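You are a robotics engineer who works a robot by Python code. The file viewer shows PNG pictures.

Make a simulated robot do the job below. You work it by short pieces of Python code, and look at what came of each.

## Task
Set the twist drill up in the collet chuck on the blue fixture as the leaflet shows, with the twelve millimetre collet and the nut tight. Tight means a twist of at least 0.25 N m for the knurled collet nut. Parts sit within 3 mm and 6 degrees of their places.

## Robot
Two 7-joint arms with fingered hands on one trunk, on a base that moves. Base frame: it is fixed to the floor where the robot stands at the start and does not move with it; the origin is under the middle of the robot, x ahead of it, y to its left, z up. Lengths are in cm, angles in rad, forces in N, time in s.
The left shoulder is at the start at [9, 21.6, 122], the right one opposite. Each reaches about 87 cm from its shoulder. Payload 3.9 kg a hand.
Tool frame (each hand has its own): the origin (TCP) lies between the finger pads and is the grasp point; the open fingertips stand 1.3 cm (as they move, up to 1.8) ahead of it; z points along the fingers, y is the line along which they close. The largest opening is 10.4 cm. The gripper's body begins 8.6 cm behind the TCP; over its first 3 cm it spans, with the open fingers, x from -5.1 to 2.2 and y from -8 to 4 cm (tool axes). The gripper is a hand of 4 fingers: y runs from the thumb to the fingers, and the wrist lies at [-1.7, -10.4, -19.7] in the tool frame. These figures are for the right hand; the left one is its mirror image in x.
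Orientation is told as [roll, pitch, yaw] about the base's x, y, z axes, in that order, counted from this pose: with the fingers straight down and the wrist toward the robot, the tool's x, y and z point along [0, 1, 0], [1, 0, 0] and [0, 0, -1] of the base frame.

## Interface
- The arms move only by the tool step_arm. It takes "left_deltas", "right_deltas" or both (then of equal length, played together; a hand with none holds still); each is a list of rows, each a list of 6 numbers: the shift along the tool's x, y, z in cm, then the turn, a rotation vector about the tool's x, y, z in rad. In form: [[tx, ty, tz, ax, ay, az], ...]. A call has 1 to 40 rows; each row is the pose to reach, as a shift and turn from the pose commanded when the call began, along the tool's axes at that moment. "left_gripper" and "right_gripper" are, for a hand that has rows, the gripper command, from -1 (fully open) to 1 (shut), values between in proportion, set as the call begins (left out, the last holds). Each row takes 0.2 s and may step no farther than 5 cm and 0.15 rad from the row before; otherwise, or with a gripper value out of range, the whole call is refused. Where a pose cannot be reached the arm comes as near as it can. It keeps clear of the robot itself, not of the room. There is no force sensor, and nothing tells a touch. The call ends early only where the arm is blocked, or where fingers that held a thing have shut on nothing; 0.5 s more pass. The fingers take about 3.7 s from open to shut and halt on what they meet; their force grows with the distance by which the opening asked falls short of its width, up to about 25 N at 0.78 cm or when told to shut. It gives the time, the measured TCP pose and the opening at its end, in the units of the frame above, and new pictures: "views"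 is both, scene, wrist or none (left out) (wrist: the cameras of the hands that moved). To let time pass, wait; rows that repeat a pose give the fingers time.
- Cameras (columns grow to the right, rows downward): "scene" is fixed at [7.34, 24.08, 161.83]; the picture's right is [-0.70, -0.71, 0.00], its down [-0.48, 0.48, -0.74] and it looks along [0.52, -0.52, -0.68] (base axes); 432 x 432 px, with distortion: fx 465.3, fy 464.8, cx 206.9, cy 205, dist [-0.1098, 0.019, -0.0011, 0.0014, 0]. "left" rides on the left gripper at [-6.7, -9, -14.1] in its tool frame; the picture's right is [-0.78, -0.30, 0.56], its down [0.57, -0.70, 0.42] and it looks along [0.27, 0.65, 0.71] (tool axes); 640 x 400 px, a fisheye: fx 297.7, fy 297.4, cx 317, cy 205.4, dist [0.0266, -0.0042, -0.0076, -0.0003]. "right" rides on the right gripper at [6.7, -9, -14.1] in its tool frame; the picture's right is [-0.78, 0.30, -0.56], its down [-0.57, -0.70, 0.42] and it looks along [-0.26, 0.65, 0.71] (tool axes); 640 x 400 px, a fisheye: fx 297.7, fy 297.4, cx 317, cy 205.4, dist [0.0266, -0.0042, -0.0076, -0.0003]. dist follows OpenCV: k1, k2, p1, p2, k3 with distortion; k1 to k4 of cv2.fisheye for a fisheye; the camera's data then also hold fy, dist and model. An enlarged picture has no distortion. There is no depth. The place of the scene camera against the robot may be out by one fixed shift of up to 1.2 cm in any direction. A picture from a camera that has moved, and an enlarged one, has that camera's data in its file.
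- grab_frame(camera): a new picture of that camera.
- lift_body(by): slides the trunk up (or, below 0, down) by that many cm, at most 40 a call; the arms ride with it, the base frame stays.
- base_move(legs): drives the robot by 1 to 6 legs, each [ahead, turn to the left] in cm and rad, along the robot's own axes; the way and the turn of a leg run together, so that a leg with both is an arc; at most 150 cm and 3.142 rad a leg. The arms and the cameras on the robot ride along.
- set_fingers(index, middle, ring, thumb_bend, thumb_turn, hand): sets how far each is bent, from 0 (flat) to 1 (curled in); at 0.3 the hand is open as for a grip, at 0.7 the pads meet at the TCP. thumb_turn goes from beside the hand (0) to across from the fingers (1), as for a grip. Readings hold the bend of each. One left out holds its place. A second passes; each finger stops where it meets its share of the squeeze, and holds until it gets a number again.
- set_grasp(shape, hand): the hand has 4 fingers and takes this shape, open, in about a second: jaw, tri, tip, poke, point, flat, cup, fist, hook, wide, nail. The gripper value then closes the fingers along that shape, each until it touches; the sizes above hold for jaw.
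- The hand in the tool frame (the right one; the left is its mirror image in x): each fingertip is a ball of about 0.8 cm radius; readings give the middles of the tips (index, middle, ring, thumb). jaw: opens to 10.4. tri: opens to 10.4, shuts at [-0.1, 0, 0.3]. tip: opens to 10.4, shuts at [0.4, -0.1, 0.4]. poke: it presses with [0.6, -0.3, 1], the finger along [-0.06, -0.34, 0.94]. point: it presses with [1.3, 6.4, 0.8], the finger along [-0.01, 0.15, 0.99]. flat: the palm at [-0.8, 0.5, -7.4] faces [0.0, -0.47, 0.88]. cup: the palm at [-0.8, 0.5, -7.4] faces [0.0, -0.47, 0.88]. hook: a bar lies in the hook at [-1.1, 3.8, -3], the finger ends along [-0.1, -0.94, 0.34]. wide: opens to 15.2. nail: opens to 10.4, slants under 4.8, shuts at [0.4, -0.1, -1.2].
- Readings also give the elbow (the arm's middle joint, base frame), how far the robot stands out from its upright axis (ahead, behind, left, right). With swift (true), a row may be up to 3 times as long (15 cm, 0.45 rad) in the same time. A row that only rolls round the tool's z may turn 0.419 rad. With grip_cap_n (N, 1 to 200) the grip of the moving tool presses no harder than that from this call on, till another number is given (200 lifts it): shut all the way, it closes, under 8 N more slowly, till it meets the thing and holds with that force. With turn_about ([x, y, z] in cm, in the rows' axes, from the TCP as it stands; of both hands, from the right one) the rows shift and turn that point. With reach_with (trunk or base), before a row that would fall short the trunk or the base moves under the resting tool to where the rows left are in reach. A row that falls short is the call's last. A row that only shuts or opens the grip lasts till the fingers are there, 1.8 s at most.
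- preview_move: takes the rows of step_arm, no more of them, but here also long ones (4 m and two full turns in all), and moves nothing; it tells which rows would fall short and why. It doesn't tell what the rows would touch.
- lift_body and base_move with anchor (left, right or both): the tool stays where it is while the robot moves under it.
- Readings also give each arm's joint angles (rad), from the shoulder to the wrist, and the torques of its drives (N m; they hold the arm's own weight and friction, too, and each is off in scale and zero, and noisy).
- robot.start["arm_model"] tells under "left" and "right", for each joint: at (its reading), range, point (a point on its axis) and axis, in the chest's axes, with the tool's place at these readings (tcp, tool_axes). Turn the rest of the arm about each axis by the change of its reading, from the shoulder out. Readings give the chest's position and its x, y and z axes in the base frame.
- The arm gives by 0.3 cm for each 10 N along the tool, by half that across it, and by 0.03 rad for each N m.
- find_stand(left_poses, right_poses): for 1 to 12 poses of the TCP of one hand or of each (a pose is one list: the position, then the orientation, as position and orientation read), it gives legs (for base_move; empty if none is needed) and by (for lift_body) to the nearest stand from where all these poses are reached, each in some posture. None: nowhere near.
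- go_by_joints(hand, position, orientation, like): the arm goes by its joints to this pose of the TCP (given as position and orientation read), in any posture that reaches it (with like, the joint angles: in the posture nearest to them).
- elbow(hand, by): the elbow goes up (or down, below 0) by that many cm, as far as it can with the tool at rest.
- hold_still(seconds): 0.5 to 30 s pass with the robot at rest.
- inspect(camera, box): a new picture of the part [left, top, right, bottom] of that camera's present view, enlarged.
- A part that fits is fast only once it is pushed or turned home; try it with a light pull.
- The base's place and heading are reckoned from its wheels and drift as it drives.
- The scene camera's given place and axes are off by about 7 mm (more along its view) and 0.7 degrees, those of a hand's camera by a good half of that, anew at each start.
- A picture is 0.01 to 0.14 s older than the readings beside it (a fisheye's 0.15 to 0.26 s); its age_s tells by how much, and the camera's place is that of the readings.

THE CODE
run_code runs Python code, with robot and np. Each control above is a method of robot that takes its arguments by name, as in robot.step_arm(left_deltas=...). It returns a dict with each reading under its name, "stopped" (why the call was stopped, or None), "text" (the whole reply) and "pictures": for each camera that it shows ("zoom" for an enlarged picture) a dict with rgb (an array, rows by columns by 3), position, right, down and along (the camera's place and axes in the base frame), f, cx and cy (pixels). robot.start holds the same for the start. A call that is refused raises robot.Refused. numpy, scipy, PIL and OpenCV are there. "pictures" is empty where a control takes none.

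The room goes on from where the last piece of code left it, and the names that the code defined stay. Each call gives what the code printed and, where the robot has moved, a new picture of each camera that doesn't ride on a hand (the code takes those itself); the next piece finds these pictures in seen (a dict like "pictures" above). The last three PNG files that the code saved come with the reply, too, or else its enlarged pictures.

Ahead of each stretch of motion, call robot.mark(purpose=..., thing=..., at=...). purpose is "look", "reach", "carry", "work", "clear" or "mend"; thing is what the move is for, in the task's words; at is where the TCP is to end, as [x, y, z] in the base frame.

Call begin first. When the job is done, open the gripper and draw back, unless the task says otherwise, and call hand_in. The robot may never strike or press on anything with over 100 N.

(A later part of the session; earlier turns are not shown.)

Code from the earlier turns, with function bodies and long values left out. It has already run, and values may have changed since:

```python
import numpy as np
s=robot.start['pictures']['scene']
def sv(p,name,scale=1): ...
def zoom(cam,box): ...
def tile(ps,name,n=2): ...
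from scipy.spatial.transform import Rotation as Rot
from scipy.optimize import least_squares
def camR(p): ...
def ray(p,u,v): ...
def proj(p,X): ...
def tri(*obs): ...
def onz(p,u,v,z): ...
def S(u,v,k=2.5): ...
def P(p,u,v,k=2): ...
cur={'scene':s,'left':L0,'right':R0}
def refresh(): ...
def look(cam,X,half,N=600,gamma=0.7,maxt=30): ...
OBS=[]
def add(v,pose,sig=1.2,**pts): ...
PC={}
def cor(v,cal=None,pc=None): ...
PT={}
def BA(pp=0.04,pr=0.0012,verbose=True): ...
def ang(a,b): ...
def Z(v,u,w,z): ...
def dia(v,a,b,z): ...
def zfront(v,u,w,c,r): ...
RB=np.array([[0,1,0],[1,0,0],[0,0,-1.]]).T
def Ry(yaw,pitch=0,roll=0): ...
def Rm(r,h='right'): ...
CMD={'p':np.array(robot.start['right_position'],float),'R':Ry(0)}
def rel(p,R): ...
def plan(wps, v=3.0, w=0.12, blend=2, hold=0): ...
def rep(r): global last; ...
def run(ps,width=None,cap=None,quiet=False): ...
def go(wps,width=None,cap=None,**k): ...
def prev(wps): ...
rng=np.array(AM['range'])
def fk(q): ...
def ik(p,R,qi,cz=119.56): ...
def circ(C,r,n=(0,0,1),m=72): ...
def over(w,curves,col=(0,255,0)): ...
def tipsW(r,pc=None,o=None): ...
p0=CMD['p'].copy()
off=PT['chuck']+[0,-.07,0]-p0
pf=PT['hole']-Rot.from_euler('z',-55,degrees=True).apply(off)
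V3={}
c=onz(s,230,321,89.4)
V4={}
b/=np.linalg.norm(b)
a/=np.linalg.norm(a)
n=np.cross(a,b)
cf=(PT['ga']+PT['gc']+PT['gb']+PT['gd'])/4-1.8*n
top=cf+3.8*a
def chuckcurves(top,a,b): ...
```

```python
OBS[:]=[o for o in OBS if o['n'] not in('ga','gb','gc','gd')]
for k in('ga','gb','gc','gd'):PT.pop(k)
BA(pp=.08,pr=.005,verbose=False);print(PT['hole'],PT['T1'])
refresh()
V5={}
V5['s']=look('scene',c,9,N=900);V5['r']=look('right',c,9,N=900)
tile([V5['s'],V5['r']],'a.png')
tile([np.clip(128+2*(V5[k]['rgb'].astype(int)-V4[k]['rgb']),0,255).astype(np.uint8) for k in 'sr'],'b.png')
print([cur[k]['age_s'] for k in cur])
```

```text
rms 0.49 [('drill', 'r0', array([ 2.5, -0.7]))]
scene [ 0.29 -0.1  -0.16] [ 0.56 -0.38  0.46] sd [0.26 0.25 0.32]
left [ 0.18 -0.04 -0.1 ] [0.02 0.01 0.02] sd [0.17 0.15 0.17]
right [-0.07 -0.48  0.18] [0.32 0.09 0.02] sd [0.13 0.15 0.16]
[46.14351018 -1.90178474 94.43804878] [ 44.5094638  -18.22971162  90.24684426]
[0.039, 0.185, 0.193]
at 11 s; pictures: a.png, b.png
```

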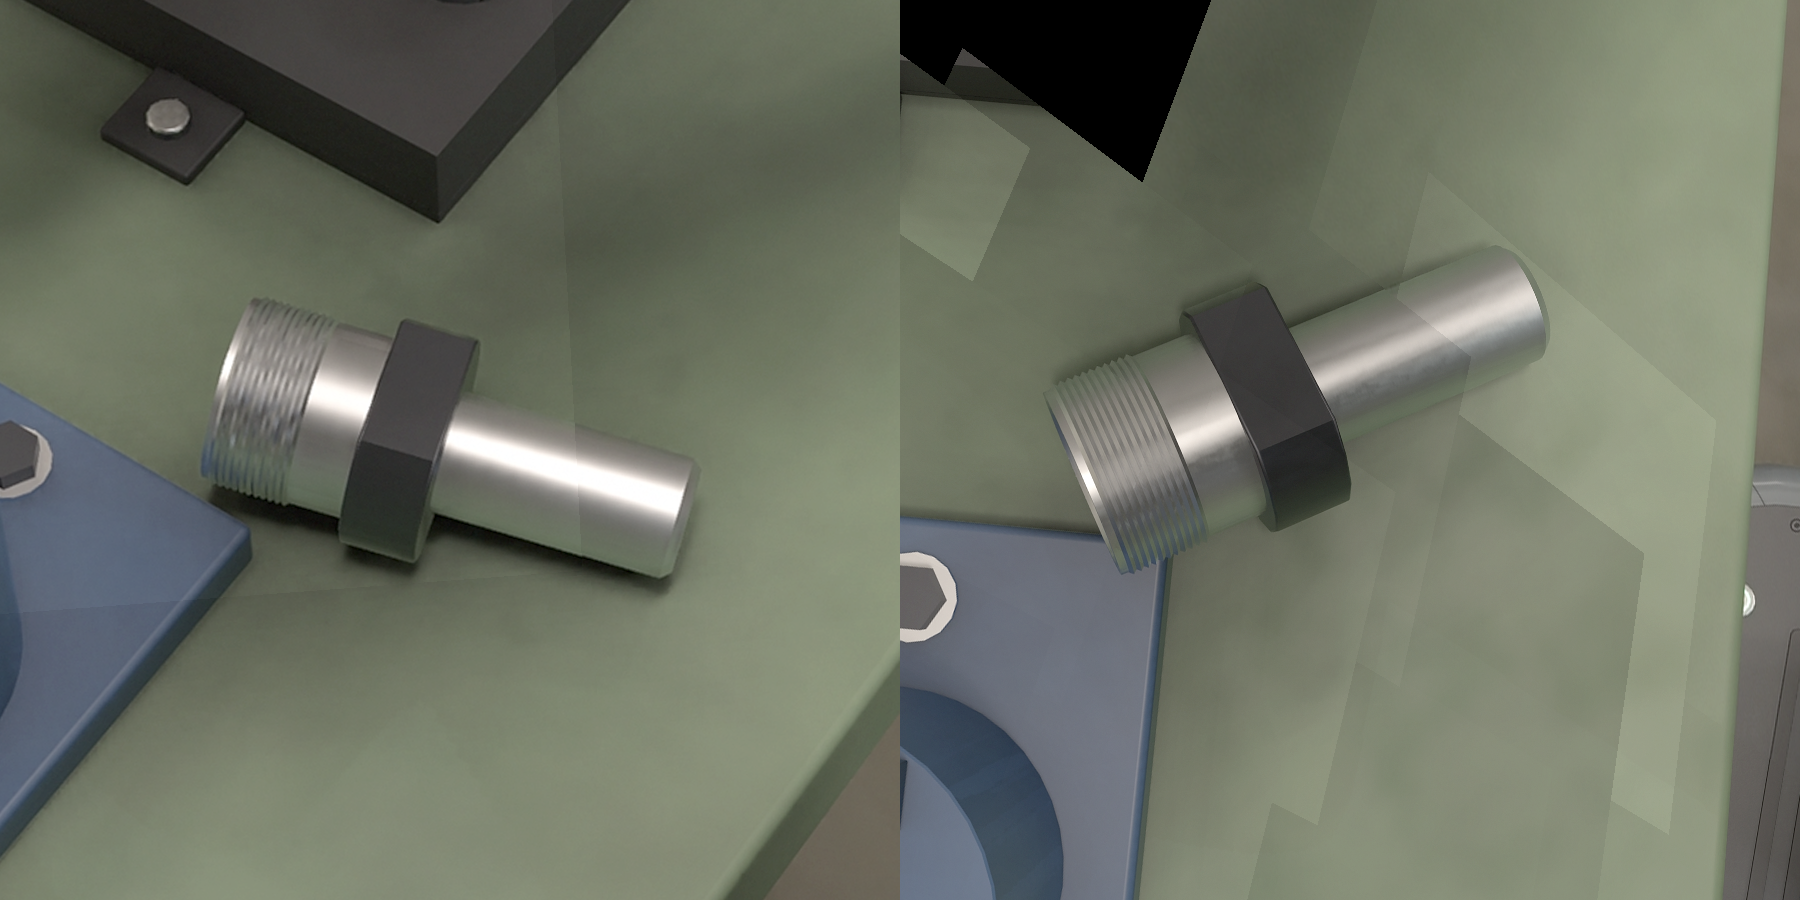

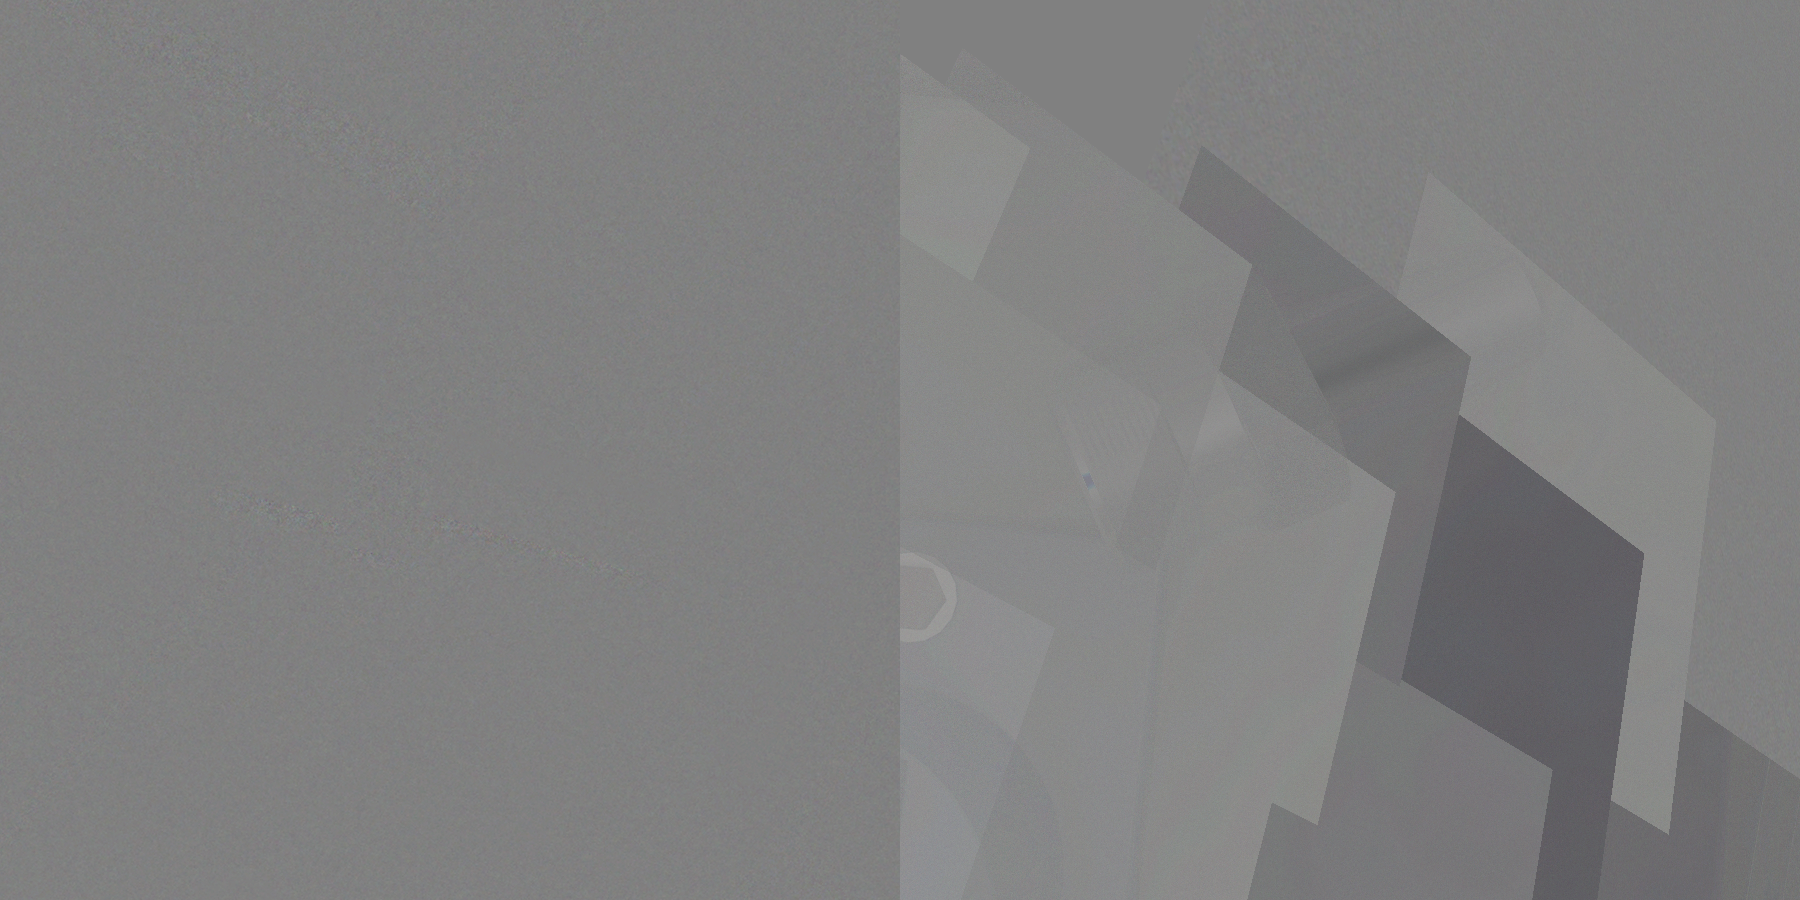

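```python
def frame(az,el,ro):
    R=Rot.from_euler('ZYX',[az,-el,ro],degrees=True).as_matrix();return R[:,0],R[:,1],R[:,2]
def fitpart(items,top0,a0,b0,extra=None,nx=0,x0=None):
    # items: (w,kind,params,[pts]); kind: 'sil' r ; 'circ' (d,r) ; 'pt' (d,bb,nn)
    def un(x):
        R=Rot.from_rotvec(x[3:6]);return np.array(top0)+x[:3],R.apply(a0),R.apply(b0)
    def res(x):
        t,a,b=un(x);n=np.cross(a,b);r=[]
        for w,kind,pa,pts in items:
            if callable(pa):pa=pa(x[6:])
            for uv in pts:
                o,d=ray(w,*uv)
                if kind=='sil':
                    m=np.cross(d,a);r.append(abs((t-o)@m)/np.linalg.norm(m)-pa)
                elif kind=='circ':
                    C=t-pa[0]*a;X=circ(C,pa[1],a,360)-o;e=X-np.outer(X@d,d);i=np.argmin((e**2).sum(1))
                    tg=e[(i+1)%360]-e[i-1];m=np.cross(tg,d);r.append(e[i]@m/np.linalg.norm(m))
                else:
                    X=t-pa[0]*a+pa[1]*b+pa[2]*n-o;e=X-(X@d)*d;r+=[e@w['right'],e@w['down']]
        r=list(np.array(r)/.02)+list(x[3:6]/.5)+list(x[:3]/5)
        if extra:r+=extra(t,a,b,x[6:])
        return np.array(r)
    so=least_squares(res,np.r_[np.zeros(6),x0 if x0 is not None else []],loss='soft_l1',diff_step=None)
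    print('res',so.fun.round(1),'x',so.x[6:].round(2));return un(so.x)
w=cor(V5['s'],pc=PC['s0']);a0,b0,_=frame(27,9,0);ZT=PT['T1'][2]-2.35
it=[(w,'sil',1.25,[(480,397),(690,456),(440,513),(660,575)]),(w,'sil',1.85,[(360,330),(315,510)]),(w,'circ',(0,1.92),[(216,385),(202,460),(249,303)]),(w,'circ',lambda e:(e[0],1.1),[(694,520)]),
 (w,'pt',(3.05,1.51,1.8),[(359,443)]),(w,'pt',(4.55,1.51,1.8),[(435,461)]),(w,'pt',(3.05,-1.51,1.8),[(405,320)]),(w,'pt',(4.55,-1.51,1.8),[(479,339)])]
top,a,b=fitpart(it,[43,-10.5,90.5],a0,b0,extra=lambda t,a,b,e:[((t-(e[0]-.15)*a)[2]-1.24-ZT)/.05],x0=[9.55])
print(top,a,b,'az',np.degrees(np.arctan2(a[1],a[0])),'el',np.degrees(np.arcsin(a[2])),'roll',np.degrees(np.arcsin(b[2])),ZT)
w2=cor(V5['r'],pc=PC['r3'])
it=[(w2,'sil',1.25,[(400,325),(590,247),(455,437),(635,362)]),(w2,'sil',1.85,[(265,344),(335,523)]),(w2,'circ',lambda e:(e[0],1.1),[(650,320)]),
 (w2,'pt',(3.05,1.51,1.8),[(359,450)]),(w2,'pt',(4.55,1.51,1.8),[(436,418)]),(w2,'pt',(3.05,-1.51,1.8),[(286,314)]),(w2,'pt',(4.55,-1.51,1.8),[(361,284)])]
t2,a2,b2=fitpart(it,top,a,b,x0=[9.55]);print(t2,'az',np.degrees(np.arctan2(a2[1],a2[0])),'el',np.degrees(np.arcsin(a2[2])),'roll',np.degrees(np.arcsin(b2[2])))
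tile([over(w,chuckcurves(top,a,b)),over(w2,chuckcurves(top,a,b))],'a.png')
```

```text
res [-1.6 -0.6 -0.1 -1.4  0.   1.8 -2.6 -0.  -0.3 -0.   1.9 -2.6 -0.7  0.4 -2.2  0.7 -4.2  2.2 -0.   0.1 -0.1  0.2 -0.1 -0.1  0.4] x [9.74]
[ 43.85769827 -10.97773102  90.24643631] [0.90265816 0.41501719 0.1138814 ] [-0.41885321  0.90798753  0.01098361] az 24.691660142665043 el 6.539109940648128 roll 0.6293271246992727 87.89684425590839
res [-2.4 -0.1 -1.3  0.1 -2.1 -0.8  0.   0.2 -0.4 -1.3 -0.   1.3  0.2 -0.   1.6  0.6  0.   0.5 -0.1  0.2  0.3] x [9.78]
[43.48674574 -9.99515051 91.59681367] az 35.078607416563024 el 14.54531271249524 roll 15.8350781958745
at 11 s; pictures: a.png
```

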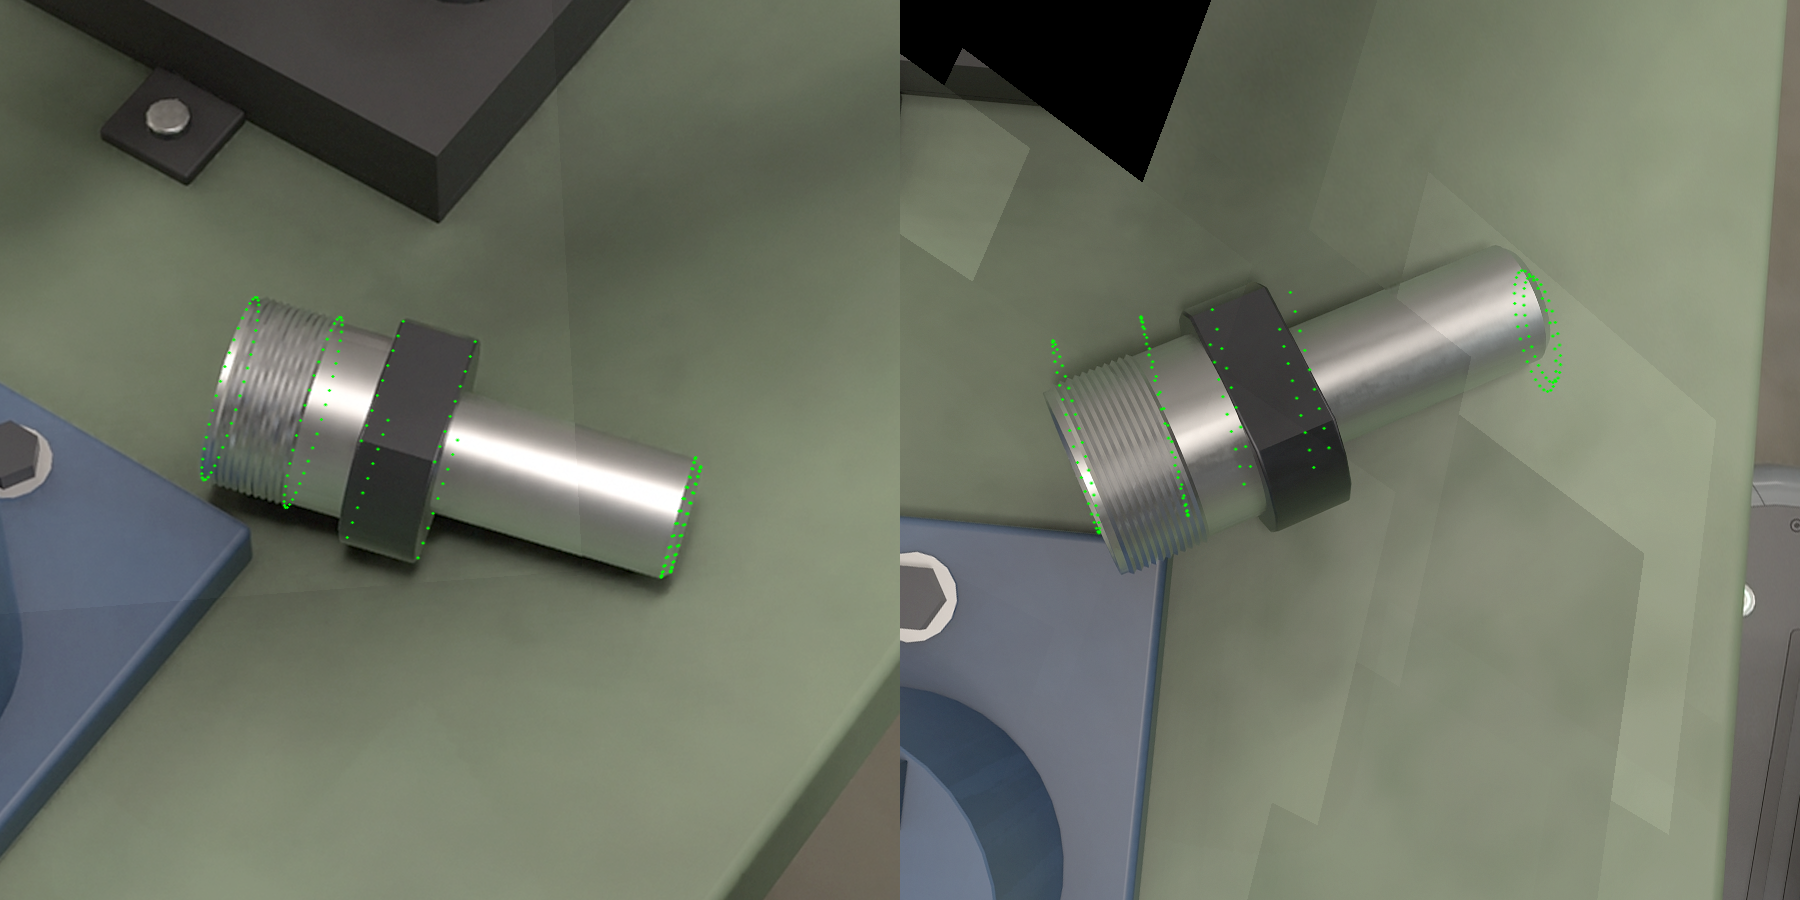

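```python
OBS[:]=[o for o in OBS if o['pose']!='r3'];BA(pp=.08,pr=.005,verbose=False);ZT=PT['T1'][2]-2.35;print(PT['hole'],ZT)
def toolR(a,y,th):
    n=np.cross(y,a);th=np.radians(th);z=-n*np.cos(th)-a*np.sin(th);return np.c_[np.cross(y,z),y,z]
qn=np.array(last['right_joint angles']);yk=np.array([np.cos(.094),np.sin(.094),0]);up=np.array([0,0,1.])
for cz in(119.6,128):
  for th in(0,20,40):
    Rp=toolR(a,-b,th);Rf=toolR(up,yk,th);pp_=top-2.2*a
    for nm,p,R in(('pick',pp_,Rp),('place',[46.2,-1.7,96.5],Rf),('over',[46.2,-1.7,103.5],Rf)):
        sol=[]
        for qi in(qn,[.1,-.2,-.7,1.7,-.8,-1.9,1.3],[2,.7,-1.8,2.2,1.5,-1.5,2.7],[0,.3,0,1.8,0,0,0]):
            q,e=ik(p,R,np.array(qi,float),cz)
            if e<.05 and not any(np.abs(q-x).max()<.2 for x in sol):sol.append(q);print(cz,th,nm,q.round(2),'elbow',(fk(q)[2][3]+[0,0,cz]).round(0),'wrist',(fk(q)[2][5]+[0,0,cz]).round(0))
for th in(0,20,40):
    Rp=toolR(a,-b,th);Rf=toolR(up,yk,th);print(th)
    prev([([44,-10,103],Ry(0)),(pp_+[0,0,8],Rp),(pp_,Rp),(pp_+[0,0,3],Rp),([40,-11,98],Rf),([40,-11,103.5],Rf),([46.2,-1.7,103.5],Rf),([46.2,-1.7,96.5],Rf)])
```

```text
rms 0.49 [('drill', 'r0', array([ 2.5, -0.7]))]
scene [ 0.2   0.06 -0.65] [ 0.58 -0.39  0.52] sd [0.28 0.27 0.41]
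left [ 0.05 -0.08 -0.02] [ 0.05 -0.02  0.04] sd [0.18 0.16 0.18]
right [-0.06 -0.31  0.22] [0.23 0.12 0.07] sd [0.13 0.17 0.16]
[46.2723267  -1.71460929 94.09635369] 87.51342555520321
119.6 0 pick [-0.13 -0.25 -0.65  2.05 -0.99 -1.9   1.34] elbow [  6. -13.  92.] wrist [ 34.  -4. 109.]
119.6 0 pick [ 1.37  0.94 -1.71  2.43  0.99 -1.85  3.  ] elbow [ 33. -38. 120.] wrist [ 34.  -4. 109.]
119.6 0 place [-0.15  0.54 -0.32  2.19  1.61 -0.55  0.5 ] elbow [  5. -36.  94.] wrist [ 38. -22.  95.]
119.6 0 place [-0.24  0.08 -0.14  2.18  1.36 -0.97  0.45] elbow [  3. -24.  91.] wrist [ 38. -22.  95.]
119.6 0 place [ 0.22  1.08 -0.93  2.17  0.88  0.21  1.47] elbow [ 14. -46. 105.] wrist [ 38. -22.  95.]
119.6 0 over [-0.14  0.46 -0.26  2.34  1.34 -0.67  0.8 ] elbow [  6. -35.  93.] wrist [ 38. -22. 102.]
119.6 0 over [-0.18  0.12 -0.16  2.33  1.24 -0.97  0.71] elbow [  4. -25.  91.] wrist [ 38. -22. 102.]
119.6 0 over [ 0.12  1.04 -0.75  2.22  0.23  0.1   2.13] elbow [ 12. -46. 104.] wrist [ 38. -22. 102.]
119.6 20 pick [ 1.82  0.75 -1.95  2.21  1.56 -1.6   2.79] elbow [ 36. -30. 130.] wrist [ 40.  -1. 110.]
119.6 20 place [-0.06  0.71 -0.45  2.32  1.   -0.6   0.98] elbow [  8. -40.  97.] wrist [ 38. -22. 102.]
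119.6 20 place [-0.18  0.18 -0.24  2.31  0.95 -1.04  0.66] elbow [  4. -27.  91.] wrist [ 38. -22. 102.]
119.6 20 place [ 0.27  1.15 -0.93  2.21  0.09 -0.07  2.13] elbow [ 15. -47. 107.] wrist [ 38. -22. 102.]
119.6 20 over [-0.08  0.14 -0.21  2.42  0.88 -1.19  0.83] elbow [  8. -26.  91.] wrist [ 38. -22. 109.]
119.6 20 over [ 0.41  1.32 -0.92  2.33  0.09 -0.12  2.34] elbow [ 16. -49. 112.] wrist [ 38. -22. 109.]
119.6 40 pick [ 1.92  0.52 -2.06  1.9   1.93 -1.61  2.43] elbow [ 36. -22. 132.] wrist [ 46.   1. 107.]
119.6 40 place [ 0.1   0.78 -0.55  2.39  0.65 -0.87  1.22] elbow [ 12. -41.  98.] wrist [ 37. -19. 108.]
119.6 40 place [-0.11 -0.11 -0.29  2.35  0.46 -1.43  0.55] elbow [  7. -18.  91.] wrist [ 37. -19. 108.]
119.6 40 place [ 0.9   1.38 -1.47  2.32 -0.04 -0.33  2.41] elbow [ 22. -48. 118.] wrist [ 37. -19. 108.]
119.6 40 place [-0.06  0.23 -0.36  2.37  0.58 -1.24  0.79] elbow [  8. -28.  91.] wrist [ 37. -19. 108.]
119.6 40 over [ 0.08  0.1  -0.29  2.45  0.55 -1.5   0.85] elbow [ 12. -24.  91.] wrist [ 37. -19. 115.]
119.6 40 over [ 1.31  1.52 -1.7   2.43  0.12 -0.3   2.47] elbow [ 21. -48. 125.] wrist [ 37. -19. 115.]
128 0 pick [-0.19 -0.1  -0.67  1.93 -0.85 -1.77  1.57] elbow [  4. -18.  99.] wrist [ 34.  -4. 109.]
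128 0 pick [ 0.95  0.83 -1.6   2.24  0.61 -1.91  2.86] elbow [ 30. -38. 118.] wrist [ 34.  -4. 109.]
128 0 place [-0.09  0.58 -0.4   1.93  2.03 -0.52  0.03] elbow [  7. -37. 103.] wrist [ 38. -22.  95.]
128 0 place [ 0.03  0.75 -0.83  1.75 -0.08  0.42  2.15] elbow [ 10. -40. 105.] wrist [ 38. -22.  95.]
128 0 over [-0.13  0.59 -0.36  2.15  1.71 -0.5   0.42] elbow [  6. -38. 103.] wrist [ 38. -22. 102.]
128 0 over [-0.24  0.15 -0.17  2.15  1.43 -0.89  0.42] elbow [  3. -26. 100.] wrist [ 38. -22. 102.]
128 0 over [ 0.14  0.99 -0.9   2.08  0.49  0.24  1.77] elbow [ 13. -45. 111.] wrist [ 38. -22. 102.]
128 20 pick [ 1.54  0.67 -1.95  2.07  1.33 -1.62  2.82] elbow [ 37. -30. 130.] wrist [ 40.  -1. 110.]
128 20 pick [-0.02 -0.29 -0.52  1.68 -0.95 -1.97  1.31] elbow [  9. -13. 101.] wrist [ 40.  -1. 110.]
128 20 place [-0.01  0.79 -0.62  2.14  1.13 -0.34  0.81] elbow [  9. -42. 106.] wrist [ 38. -22. 102.]
128 20 place [-0.21  0.3  -0.31  2.13  1.11 -0.82  0.48] elbow [  3. -30. 100.] wrist [ 38. -22. 102.]
128 20 place [ 0.16  0.96 -0.94  1.94 -0.23  0.09  2.26] elbow [ 13. -45. 110.] wrist [ 38. -22. 102.]
128 20 over [-0.05  0.73 -0.48  2.29  1.01 -0.55  0.96] elbow [  8. -41. 105.] wrist [ 38. -22. 109.]
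128 20 over [-0.19  0.16 -0.24  2.28  0.96 -1.03  0.61] elbow [  4. -26.  99.] wrist [ 38. -22. 109.]
128 20 over [ 0.25  1.13 -0.94  2.16  0.03 -0.05  2.17] elbow [ 15. -47. 115.] wrist [ 38. -22. 109.]
128 40 pick [ 1.65  0.45 -2.03  1.77  1.73 -1.63  2.48] elbow [ 38. -23. 132.] wrist [ 46.   1. 107.]
128 40 place [ 0.08  0.83 -0.73  2.23  0.53 -0.61  1.24] elbow [ 11. -42. 107.] wrist [ 37. -19. 108.]
128 40 place [-0.18  0.2  -0.39  2.22  0.6  -1.05  0.61] elbow [  4. -27.  99.] wrist [ 37. -19. 108.]
128 40 place [ 0.54  1.17 -1.27  2.14 -0.1  -0.3   2.21] elbow [ 19. -47. 118.] wrist [ 37. -19. 108.]
128 40 over [ 0.09  0.8  -0.59  2.37  0.63 -0.82  1.22] elbow [ 12. -42. 107.] wrist [ 37. -19. 115.]
128 40 over [-0.1   0.13 -0.34  2.35  0.55 -1.26  0.69] elbow [  7. -25.  99.] wrist [ 37. -19. 115.]
128 40 over [ 0.86  1.35 -1.46  2.28 -0.09 -0.32  2.42] elbow [ 22. -48. 125.] wrist [ 37. -19. 115.]
0
right hand would fall short: row 1, 2, 3, 5, 6, 7, 8 (row 1: joint 4, 6 at its end (1 is at the shoulder); short by 0.6 cm and 0.07 rad; another posture of the arm reaches the last pose; with reach_with the robot looks for a place from which the rows are in reach)
right fingertips at the last pose, as now bent (base frame): [[47.1, -1.2, 97.3], [46.7, -1.3, 95.4], [46.0, -7.2, 93.5], [45.2, -1.5, 96.5]]
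20
right hand would fall short: row 1, 2, 5, 6, 7, 8 (row 1: joint 4, 6 at its end (1 is at the shoulder); short by 0.6 cm and 0.07 rad; another posture of the arm reaches the last pose; with reach_with the robot looks for a place from which the rows are in reach)
right fingertips at the last pose, as now bent (base frame): [[47.1, -1.0, 97.1], [46.8, -1.7, 95.3], [46.0, -7.9, 95.5], [45.2, -1.5, 96.4]]
40
right hand would fall short: row 1, 2, 5, 6, 7, 8 (row 1: joint 4, 6 at its end (1 is at the shoulder); short by 0.6 cm and 0.07 rad; another posture of the arm reaches the last pose; with reach_with the robot looks for a place from which the rows are in reach)
right fingertips at the last pose, as now bent (base frame): [[47.1, -0.8, 96.8], [46.8, -2.1, 95.4], [46.0, -7.8, 97.6], [45.2, -1.6, 96.3]]
at 11 s; pictures: scene
```

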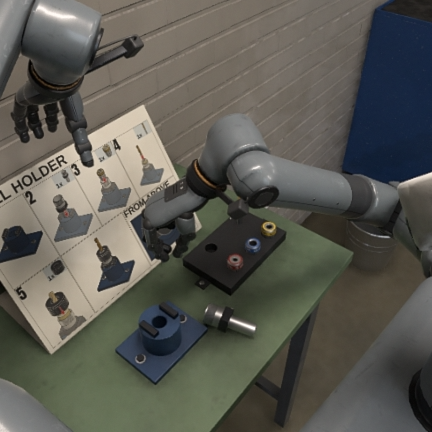

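```python
robot.mark(purpose='mend',thing='fallen collet chuck body',at=[41.9,-11.9,89.7])
r=robot.set_grasp(shape='jaw',hand='right');rep(r)
refresh()
V5={}
V5['s']=look('scene',c,9,N=900);V5['r']=look('right',c,9,N=900)
tile([V5['s'],V5['r']],'a.png')
V5['f']=look('right',[46.2,-3,93],6,N=800);sv(V5['f'],'b.png')
V5['g']=look('right',[57,-17,89],8,N=800);sv(V5['g'],'c.png')
```

```text
t 12.3 stop None pos [49.04, -8.08, 105.26] ori [-0.2  0.  47.4] err [ 0.02 -0.02 -0.03] [-0.04 -0.04  0.06] w 9.68
   tips [[1.21, 5.52, 0.31], [-1.1, 5.6, 0.53], [-3.35, 5.13, 0.24], [0.0, -5.63, 0.32]] q [0.654, 0.883, -0.447, 2.332, 1.114, -1.491, 0.363] tau [12.7, 5.13, 8.0, 0.56, -0.9, 0.72, 0.03] chest [-0.05, 0.06, 119.66]
at 12 s; pictures: scene, a.png, b.png, c.png
```

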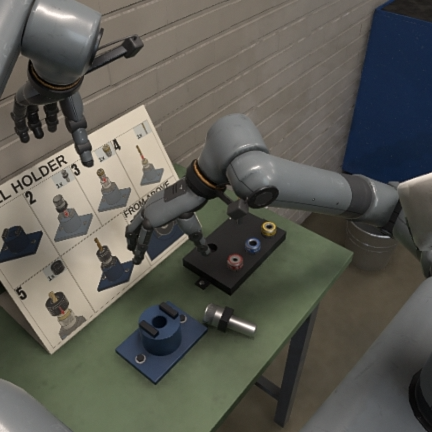

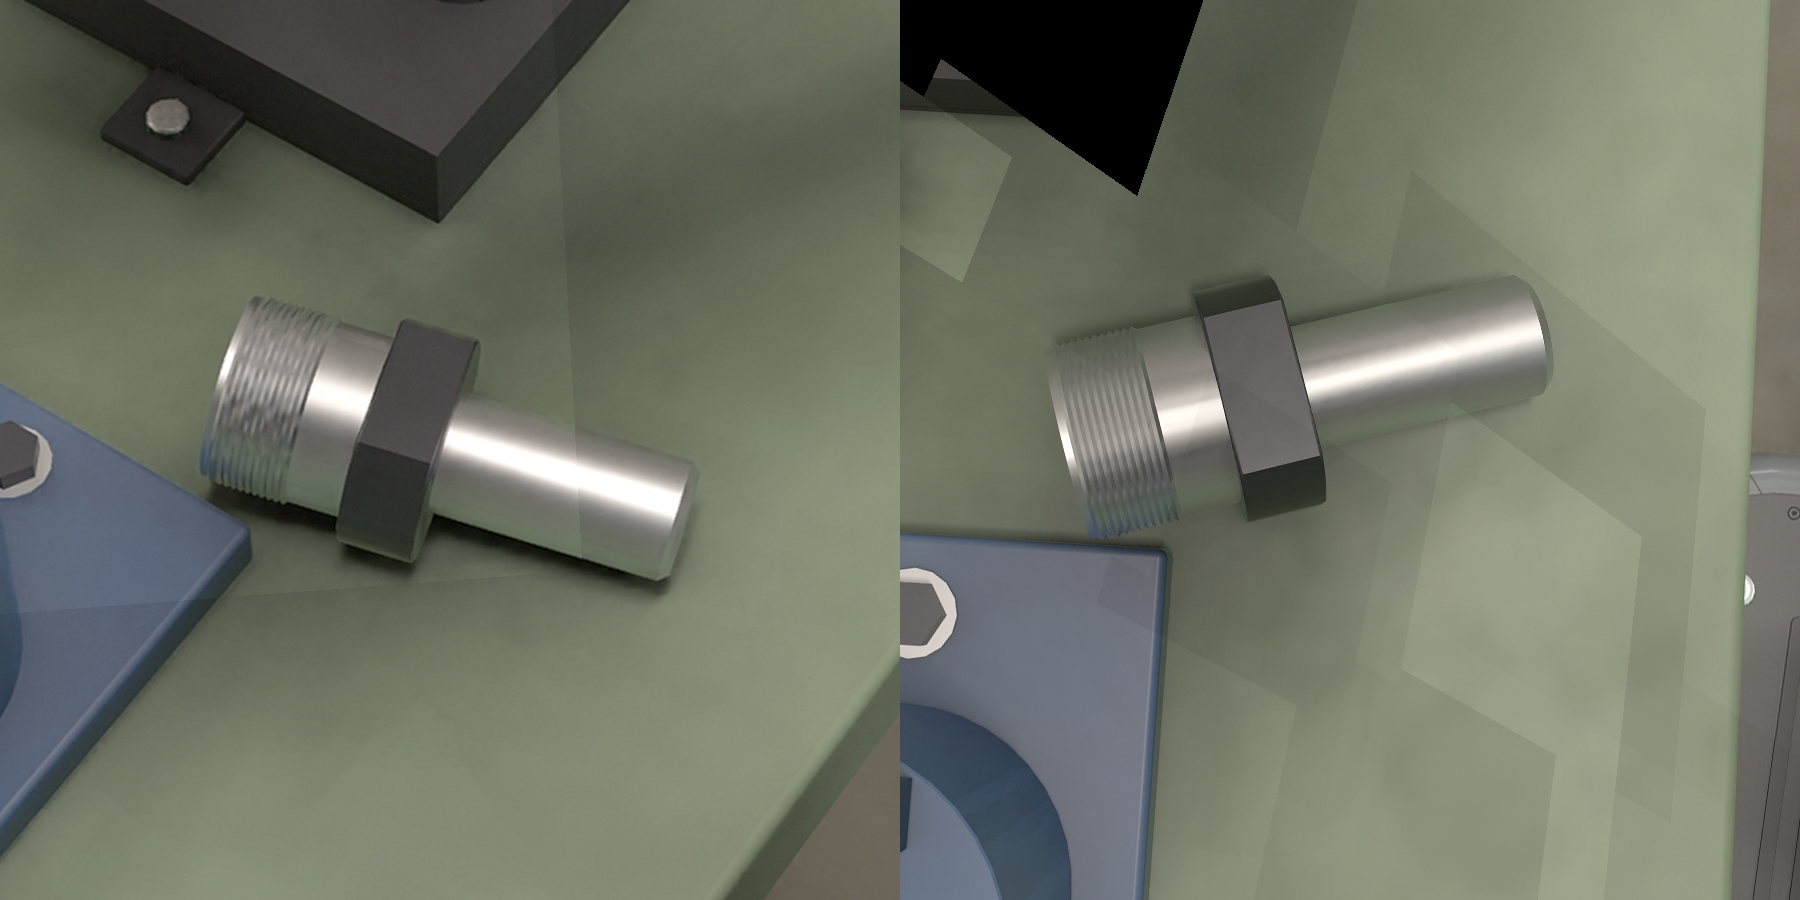

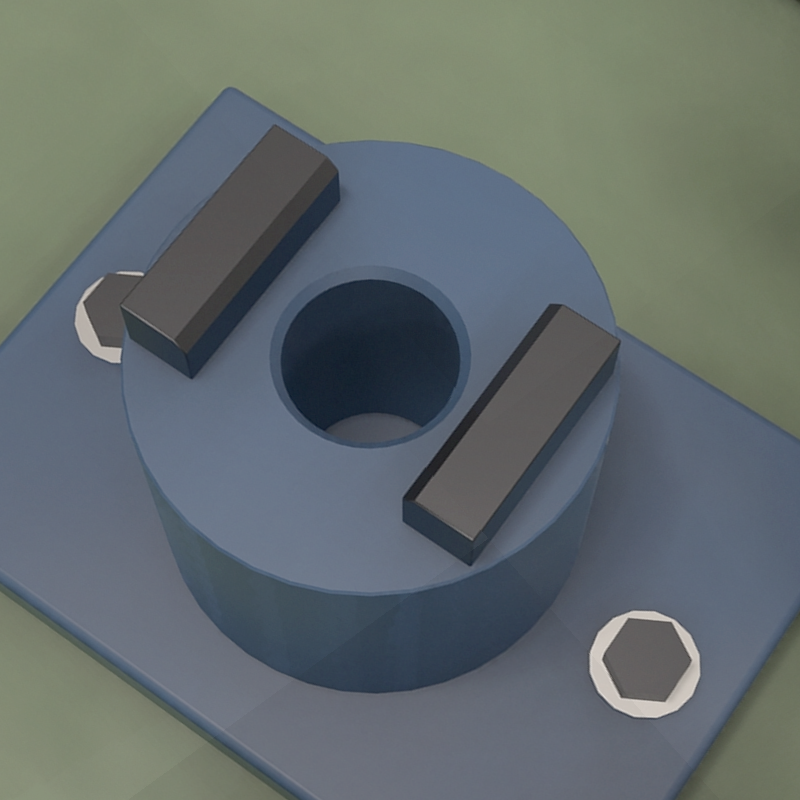

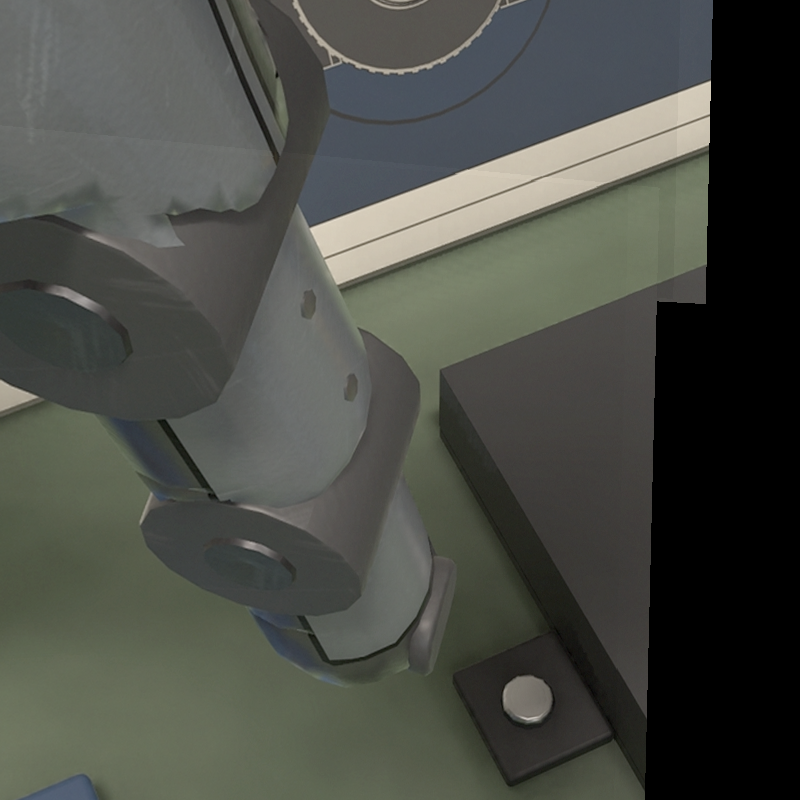

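```python
add(V5['f'],'r5',sig=1.5,kLf=(275,124),kLn=(122,304),kRf=(620,340),kRn=(474,541),hole=(370.5,355),bR=(648,659))
add(V5['g'],'r5',sig=1.5,T2=(441,370),b1=(528,698))
add(V5['s'],'s0',sig=1.5,ga=(405,320),gb=(479,340),gc=(357,444),gd=(433,463))
add(V5['r'],'r5',sig=2,ga=(304,317),gb=(381,300),gc=(343,474),gd=(420,455))
BA(pp=.08,pr=.005);ZT=PT['T1'][2]-2.35
w=cor(V5['s'],pc=PC['s0']);w2=cor(V5['r'],pc=PC['r5'])
it=[(w,'sil',1.25,[(480,398),(690,461),(440,516),(660,579)]),(w,'circ',lambda e:(e[1],1.92),[(216,385),(201,460),(249,303)]),(w,'circ',lambda e:(e[0],1.1),[(693,523)]),
 (w,'pt',(3.05,1.51,1.8),[(357,444)]),(w,'pt',(4.55,1.51,1.8),[(433,463)]),(w,'pt',(3.05,-1.51,1.8),[(405,320)]),(w,'pt',(4.55,-1.51,1.8),[(479,340)]),
 (w2,'sil',1.25,[(400,324),(610,276),(430,444),(640,396)]),(w2,'circ',lambda e:(e[0],1.1),[(651,335)]),
 (w2,'pt',(3.05,1.51,1.8),[(343,474)]),(w2,'pt',(4.55,1.51,1.8),[(420,455)]),(w2,'pt',(3.05,-1.51,1.8),[(304,317)]),(w2,'pt',(4.55,-1.51,1.8),[(381,300)])]
top,a,b=fitpart(it,top,a,b,x0=[9.7,0]);print(top,'az',np.degrees(np.arctan2(a[1],a[0])),'el',np.degrees(np.arcsin(a[2])),'roll',np.degrees(np.arcsin(b[2])),ZT)
for cz in(128,136,144):
  for th in(0,10,20):
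    Rp=toolR(a,-b,th);Rf=toolR(up,yk,th);pp_=top-2.2*a
    for nm,p,R in(('pre',pp_+[0,0,7],Rp),('pick',pp_,Rp),('place',[46.2,-1.7,96.5],Rf)):
        sol=[]
        for qi in(qn,[.1,-.2,-.7,1.7,-.8,-1.9,1.3],[2,.7,-1.8,2.2,1.5,-1.5,2.7]):
            q,e=ik(p,R,np.array(qi,float),cz)
            if e<.1 and not any(np.abs(q-x).max()<.2 for x in sol):sol.append(q);print(cz,th,nm,q.round(2),'margin',np.minimum(q-rng[:,0],rng[:,1]-q).min().round(2),'elbow',(fk(q)[2][3]+[0,0,cz]).round(0))
def ori(R):return list(map(float,Rot.from_matrix(R@RB.T).as_euler('xyz')))
Rp=toolR(a,-b,10);Rf=toolR(up,yk,10)
print(robot.find_stand(right_poses=[list(map(float,p))+ori(R) for p,R in[(pp_+[0,0,7],Rp),(pp_,Rp),([46.2,-1.7,104],Rf),([46.2,-1.7,96.5],Rf)]])['text'])
```

```text
rms 0.5 [('drill', 'r0', array([ 2.5, -0.7]))]
scene [ 0.1  -0.   -0.32] [ 0.59 -0.3   0.55] sd [0.25 0.24 0.3 ]
left [ 0.13 -0.09 -0.05] [0.06 0.03 0.06] sd [0.17 0.15 0.17]
right [-0.08 -0.4   0.16] [0.31 0.14 0.05] sd [0.13 0.14 0.15]
l0 [-0.   -0.02 -0.  ] [ 0.   -0.02 -0.12]
r0 [ 0.02 -0.01 -0.03] [-0.18 -0.21  0.23]
r1 [-0.   -0.    0.02] [-0.02  0.22 -0.48]
r5 [-0.02  0.03  0.01] [ 0.16 -0.15  0.24]
s0 [-0.  0.  0.] [ 0.01 -0.33 -0.04]
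T1 [ 44.56 -18.23  90.09] [0.12 0.11 0.27]
T2 [ 57.01 -16.98  90.08] [0.15 0.13 0.27]
T3 [ 58.95 -36.94  90.09] [0.17 0.16 0.27]
T4 [ 46.48 -38.12  90.09] [0.14 0.15 0.27]
aBL [ 61.45 -12.29  89.49] [0.17 0.14 0.28]
aBR [ 62.79 -26.01  89.47] [0.18 0.15 0.28]
aTL [ 66.34 -11.83  98.02] [0.18 0.14 0.25]
aTR [ 67.64 -25.52  98.07] [0.18 0.15 0.25]
b1 [ 50.67 -16.35  88.35] [0.14 0.12 0.27]
bL [45.73  3.56 89.47] [0.14 0.15 0.27]
bR [46.75 -7.27 89.47] [0.13 0.13 0.27]
blue [ 48.23 -28.84  92.3 ] [0.13 0.12 0.26]
chuck [ 54.86 -23.23  97.71] [0.13 0.12 0.24]
cs [ 54.86 -23.23  90.03] [0.15 0.13 0.27]
drill [ 55.8  -33.19  98.9 ] [0.14 0.14 0.24]
ds [ 55.82 -33.23  90.12] [0.16 0.14 0.28]
f1 [ 54.03 -21.05  94.68] [0.14 0.12 0.25]
f1b [ 54.02 -21.02  93.18] [0.14 0.12 0.26]
f2 [ 52.55 -23.66  94.71] [0.13 0.12 0.25]
f2b [ 52.54 -23.66  93.19] [0.13 0.12 0.26]
fTR [ 75.45 -25.4  111.73] [0.2  0.16 0.22]
ga [ 41.62 -13.75  91.48] [0.12 0.12 0.29]
gb [ 40.22 -14.35  91.38] [0.12 0.13 0.3 ]
gc [ 40.45 -10.94  91.33] [0.12 0.12 0.29]
gd [ 39.05 -11.56  91.26] [0.12 0.12 0.29]
hole [46.24 -1.85 94.3 ] [0.13 0.13 0.25]
kLf [47.76  1.31 95.36] [0.14 0.14 0.25]
kLn [44.18  0.97 95.37] [0.13 0.14 0.25]
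kRf [48.32 -4.66 95.36] [0.13 0.13 0.25]
kRn [44.75 -4.99 95.37] [0.12 0.12 0.25]
nut [ 74.17 -35.56  90.59] [0.22 0.18 0.28]
red [ 47.77 -22.9   92.3 ] [0.12 0.12 0.26]
yel [ 48.94 -34.91  92.3 ] [0.14 0.14 0.26]
res [-1.4 -1.5  2.2 -1.1 -0.2  0.5 -0.2 -1.5  1.9 -1.4 -1.6  1.4 -0.2  2.6 -3.   3.8  0.   0.2 -1.1  0.7 -1.6 -1.  -0.9 -0.2 -0.4  0.5  0.3  1.  -0.1
 -0.1  0.  -0.1  0.  -0.  -0.1] x [ 9.64 -0.07]
[ 43.99894577 -11.13240985  89.85642057] az 22.971222289424077 el 5.445656361767667 roll -0.678504802546139 87.74132459495102
128 0 pre [-0.14 -0.24 -0.65  1.99 -1.   -1.88  1.4 ] margin 0.13 elbow [  6. -14. 100.]
128 0 pre [ 1.29  0.89 -1.68  2.37  0.96 -1.9   3.  ] margin 0.0 elbow [ 33. -37. 126.]
128 0 pick [-0.19 -0.15 -0.66  1.89 -0.91 -1.76  1.57] margin 0.24 elbow [  4. -16. 100.]
128 0 pick [ 1.01  0.8  -1.64  2.21  0.68 -1.92  2.91] margin 0.09 elbow [ 31. -37. 118.]
128 0 place [-0.09  0.58 -0.4   1.93  2.03 -0.52  0.03] margin 0.58 elbow [  7. -37. 103.]
128 0 place [ 0.03  0.75 -0.83  1.75 -0.08  0.42  2.15] margin 0.76 elbow [ 10. -40. 105.]
128 10 pre [ 1.67  0.8  -1.91  2.28  1.33 -1.66  2.97] margin 0.04 elbow [ 36. -32. 135.]
128 10 pre [-0.04 -0.32 -0.57  1.87 -1.04 -1.99  1.27] margin 0.02 elbow [  9. -12. 101.]
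128 10 pick [-0.1  -0.23 -0.59  1.77 -0.93 -1.88  1.44] margin 0.13 elbow [  7. -14. 100.]
128 10 pick [ 1.32  0.75 -1.82  2.14  1.06 -1.77  2.93] margin 0.07 elbow [ 35. -33. 125.]
128 10 place [-0.02  0.76 -0.55  2.06  1.72 -0.34  0.33] margin 0.45 elbow [  9. -41. 106.]
128 10 place [-0.18  0.41 -0.32  2.05  1.45 -0.67  0.35] margin 0.46 elbow [  4. -33. 101.]
128 10 place [ 0.08  0.86 -0.88  1.86 -0.09  0.24  2.14] margin 0.65 elbow [ 11. -43. 108.]
128 20 pre [ 1.78  0.7  -1.97  2.15  1.57 -1.6   2.81] margin 0.19 elbow [ 36. -29. 137.]
128 20 pick [ 1.49  0.65 -1.91  2.03  1.34 -1.68  2.82] margin 0.18 elbow [ 37. -30. 129.]
128 20 pick [ 0.   -0.3  -0.51  1.64 -0.97 -1.98  1.33] margin 0.03 elbow [ 10. -12. 101.]
128 20 place [-0.01  0.79 -0.62  2.14  1.13 -0.34  0.81] margin 0.37 elbow [  9. -42. 106.]
128 20 place [-0.21  0.3  -0.31  2.13  1.11 -0.82  0.48] margin 0.39 elbow [  3. -30. 100.]
128 20 place [ 0.16  0.96 -0.94  1.94 -0.23  0.09  2.26] margin 0.57 elbow [ 13. -45. 110.]
136 0 pre [-0.18 -0.11 -0.67  1.87 -0.87 -1.76  1.61] margin 0.25 elbow [  4. -17. 108.]
136 0 pre [ 0.95  0.79 -1.62  2.18  0.64 -1.92  2.89] margin 0.09 elbow [ 31. -37. 125.]
136 0 pick [-0.07  0.13 -0.79  1.75 -0.61 -1.76  1.91] margin 0.25 elbow [  7. -24. 107.]
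136 0 pick [ 0.55  0.64 -1.41  1.93  0.23 -1.91  2.63] margin 0.1 elbow [ 23. -36. 116.]
136 0 place [-0.11  0.34 -0.3   1.64  2.02 -0.75 -0.2 ] margin 0.74 elbow [  6. -31. 108.]
136 0 place [ 0.07  0.62 -0.89  1.46 -0.03  0.59  2.03] margin 0.97 elbow [ 11. -37. 111.]
136 10 pre [-0.1  -0.22 -0.59  1.75 -0.92 -1.87  1.47] margin 0.14 elbow [  7. -14. 108.]
136 10 pre [ 1.27  0.74 -1.81  2.12  1.03 -1.78  2.92] margin 0.08 elbow [ 35. -34. 132.]
136 10 pick [-0.01  0.02 -0.73  1.64 -0.61 -1.87  1.76] margin 0.14 elbow [  9. -21. 107.]
136 10 pick [ 0.96  0.65 -1.7   1.92  0.75 -1.82  2.8 ] margin 0.19 elbow [ 32. -34. 123.]
136 10 place [-0.05  0.57 -0.49  1.78  1.96 -0.49 -0.09] margin 0.73 elbow [  8. -37. 111.]
136 10 place [ 0.01  0.62 -0.78  1.53 -0.4   0.46  2.24] margin 0.76 elbow [  9. -37. 111.]
136 20 pre [-0.   -0.29 -0.51  1.62 -0.95 -1.96  1.36] margin 0.04 elbow [  9. -13. 109.]
136 20 pre [ 1.52  0.62 -1.97  2.01  1.36 -1.62  2.83] margin 0.17 elbow [ 37. -29. 137.]
136 20 pick [-0.   -0.21 -0.54  1.47 -0.82 -1.87  1.53] margin 0.14 elbow [  9. -15. 108.]
136 20 pick [ 1.28  0.55 -1.93  1.83  1.17 -1.65  2.8 ] margin 0.21 elbow [ 36. -29. 130.]
136 20 place [ 0.1   0.81 -0.77  1.93  1.62 -0.19  0.33] margin 0.59 elbow [ 12. -42. 115.]
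136 20 place [-0.14  0.45 -0.43  1.91  1.37 -0.58  0.26] margin 0.6 elbow [  5. -34. 109.]
136 20 place [ 0.12  0.8  -0.96  1.71 -0.11  0.2   2.01] margin 0.8 elbow [ 12. -41. 115.]
144 0 pre [-0.13  0.05 -0.73  1.7  -0.7  -1.68  1.86] margin 0.33 elbow [  5. -22. 115.]
144 0 pre [ 0.35  0.54 -1.23  1.86  0.01 -1.9   2.44] margin 0.11 elbow [ 19. -34. 120.]
144 0 pick [-0.12  0.03 -0.71  1.48 -0.71 -1.51  1.98] margin 0.43 elbow [  6. -21. 115.]
144 0 pick [ 0.4   0.5  -1.36  1.64  0.05 -1.73  2.55] margin 0.28 elbow [ 20. -33. 120.]
144 0 place [-0.    0.22 -0.24  1.23  2.11 -0.92 -0.49] margin 0.62 elbow [ 10. -28. 116.]
144 0 place [ 0.15  0.44 -0.95  1.05 -0.01  0.81  1.95] margin 0.84 elbow [ 13. -32. 117.]
144 10 pre [ 0.04  0.1  -0.79  1.63 -0.5  -1.89  1.85] margin 0.12 elbow [ 10. -23. 115.]
144 10 pre [-0.07 -0.08 -0.65  1.59 -0.74 -1.77  1.69] margin 0.23 elbow [  7. -18. 115.]
144 10 pre [ 0.92  0.64 -1.67  1.89  0.71 -1.82  2.77] margin 0.18 elbow [ 31. -34. 130.]
144 10 pick [ 0.02  0.04 -0.76  1.4  -0.55 -1.69  1.92] margin 0.31 elbow [ 10. -21. 115.]
144 10 pick [ 0.69  0.52 -1.58  1.63  0.48 -1.76  2.65] margin 0.25 elbow [ 27. -32. 124.]
144 10 place [-0.    0.4  -0.44  1.43  2.12 -0.66 -0.42] margin 0.75 elbow [ 10. -32. 117.]
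144 10 place [-0.06  0.29 -0.31  1.44  1.91 -0.75 -0.35] margin 0.69 elbow [  8. -30. 116.]
144 10 place [ 0.21  0.63 -1.13  1.32  0.28  0.56  1.71] margin 1.03 elbow [ 15. -37. 120.]
144 20 pre [ 0.   -0.2  -0.55  1.44 -0.8  -1.85  1.56] margin 0.15 elbow [ 10. -15. 116.]
144 20 pre [ 1.23  0.54 -1.9   1.8   1.12 -1.67  2.78] margin 0.22 elbow [ 36. -29. 136.]
144 20 pick [ 0.1  -0.06 -0.68  1.26 -0.55 -1.79  1.79] margin 0.22 elbow [ 12. -19. 116.]
144 20 pick [ 1.12  0.41 -1.97  1.57  1.06 -1.57  2.75] margin 0.25 elbow [ 34. -27. 132.]
144 20 place [ 0.49  0.84 -1.45  1.62  1.13  0.39  1.02] margin 0.9 elbow [ 21. -41. 126.]
144 20 place [-0.02  0.49 -0.53  1.61  1.81 -0.48 -0.17] margin 0.89 elbow [  9. -35. 118.]
144 20 place [ 0.05  0.54 -0.83  1.33 -0.42  0.43  2.11] margin 0.9 elbow [ 11. -35. 118.]
legs: []
by: 0.0
at 12 s; pictures: scene
```

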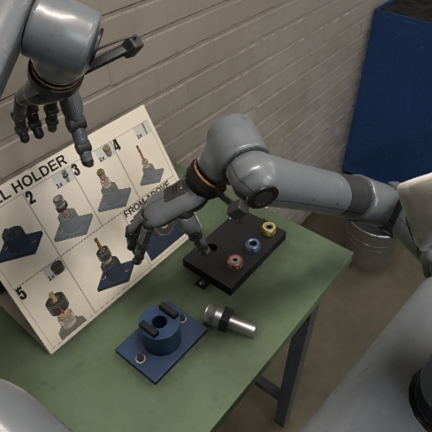

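```python
r=robot.lift_body(by=17,anchor='right');rep(r);print(r['stopped'],r['left_position'])
refresh();print({k:cur[k]['position'] for k in cur})
def pv(wps,**k):
    ps=plan(wps,**k);st=int(np.ceil(len(ps)/40));q=ps[::-1][::st][::-1]
    r=robot.preview_move(right_deltas=[rel(*x) for x in q]);print(len(ps),st,r['text'].split('\n')[0][:400]);return 'every row is in reach' in r['text']
for th in(5,10,15):
    Rp=toolR(a,-b,th);Rf=toolR(up,yk,th);print(th)
    pv([(pp_+[0,0,9],Rp),(pp_,Rp)],v=4,w=.14)
    pv([(pp_+[0,0,9],Rp),(pp_,Rp),(pp_+[0,0,3],Rp),([40,-11,99],Rf),([40,-11,103.5],Rf),([46.2,-1.7,103.5],Rf),([46.2,-1.7,96.5],Rf)],v=4,w=.14)
```

```text
t 15.4 stop None pos [49.02, -8.08, 105.16] ori [-0.2  0.  47.4] err [ 0.   -0.02 -0.13] [-0.04 -0.04  0.06] w 10.36
   tips [[1.19, 5.93, 0.28], [-1.14, 5.89, 0.41], [-3.55, 5.85, 0.11], [0.03, -6.02, 0.11]] q [0.37, 0.843, -0.693, 2.215, 0.757, -1.157, 0.239] tau [11.68, 4.93, 7.98, 3.92, -0.82, 0.65, 0.12] chest [0.1, 0.04, 136.45]
None [62.66, -0.86, 140.95]
{'scene': array([  7.34,  24.08, 161.83]), 'left': array([ 53.63,  -7.49, 155.13]), 'right': array([ 37.92, -10.13, 119.21])}
5
19 1 every row is in reach
39 1 every row is in reach
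10
19 1 every row is in reach
39 1 every row is in reach
15
19 1 every row is in reach
39 1 every row is in reach
at 15 s; pictures: scene
```

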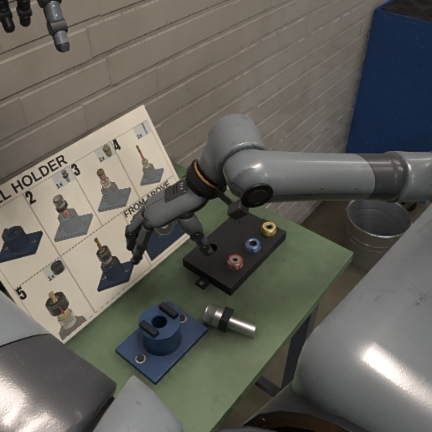

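```python
TH=10;Rp=toolR(a,-b,TH);Rf=toolR(up,yk,TH);n=np.cross(a,b)
pg=top-2.2*a-0.2*n;print(pg)
robot.mark(purpose='mend',thing='fallen collet chuck body',at=list(map(float,pg)))
wps=[(pg+[0,0,10],Rp),(pg+[0,0,3.5],Rp,2.5)]
if pv(wps,v=3,w=.13):
    r=go(wps,width=6.6,cap=200,v=3,w=.13)
    refresh();V6={};r6=last
    V6['s']=look('scene',pg+[0,0,2],9,N=900);V6['r']=look('right',pg+[-1,0,1],7,N=900);tile([V6['s'],V6['r']],'a.png');sv(cur['right'],'b.png',2)
```

```text
[ 42.00094802 -11.98190951  89.44855381]
20 1 every row is in reach
t 19.8 stop None pos [42.01, -12.05, 93.05] ori [ -4.6  -0.7 -67. ] err [ 0.01 -0.07  0.1 ] [-0.02  0.02  0.11] w 6.48
   tips [[1.11, 4.1, 0.41], [-1.16, 4.03, 0.42], [-3.27, 4.12, 0.12], [-0.03, -4.09, 0.26]] q [-0.031, -0.023, -0.695, 1.702, -0.684, -1.902, 1.674] tau [7.79, -5.13, -0.1, 5.46, -1.28, -0.09, 0.08] chest [0.02, -0.03, 136.62]
at 20 s; pictures: scene, a.png, b.png
```

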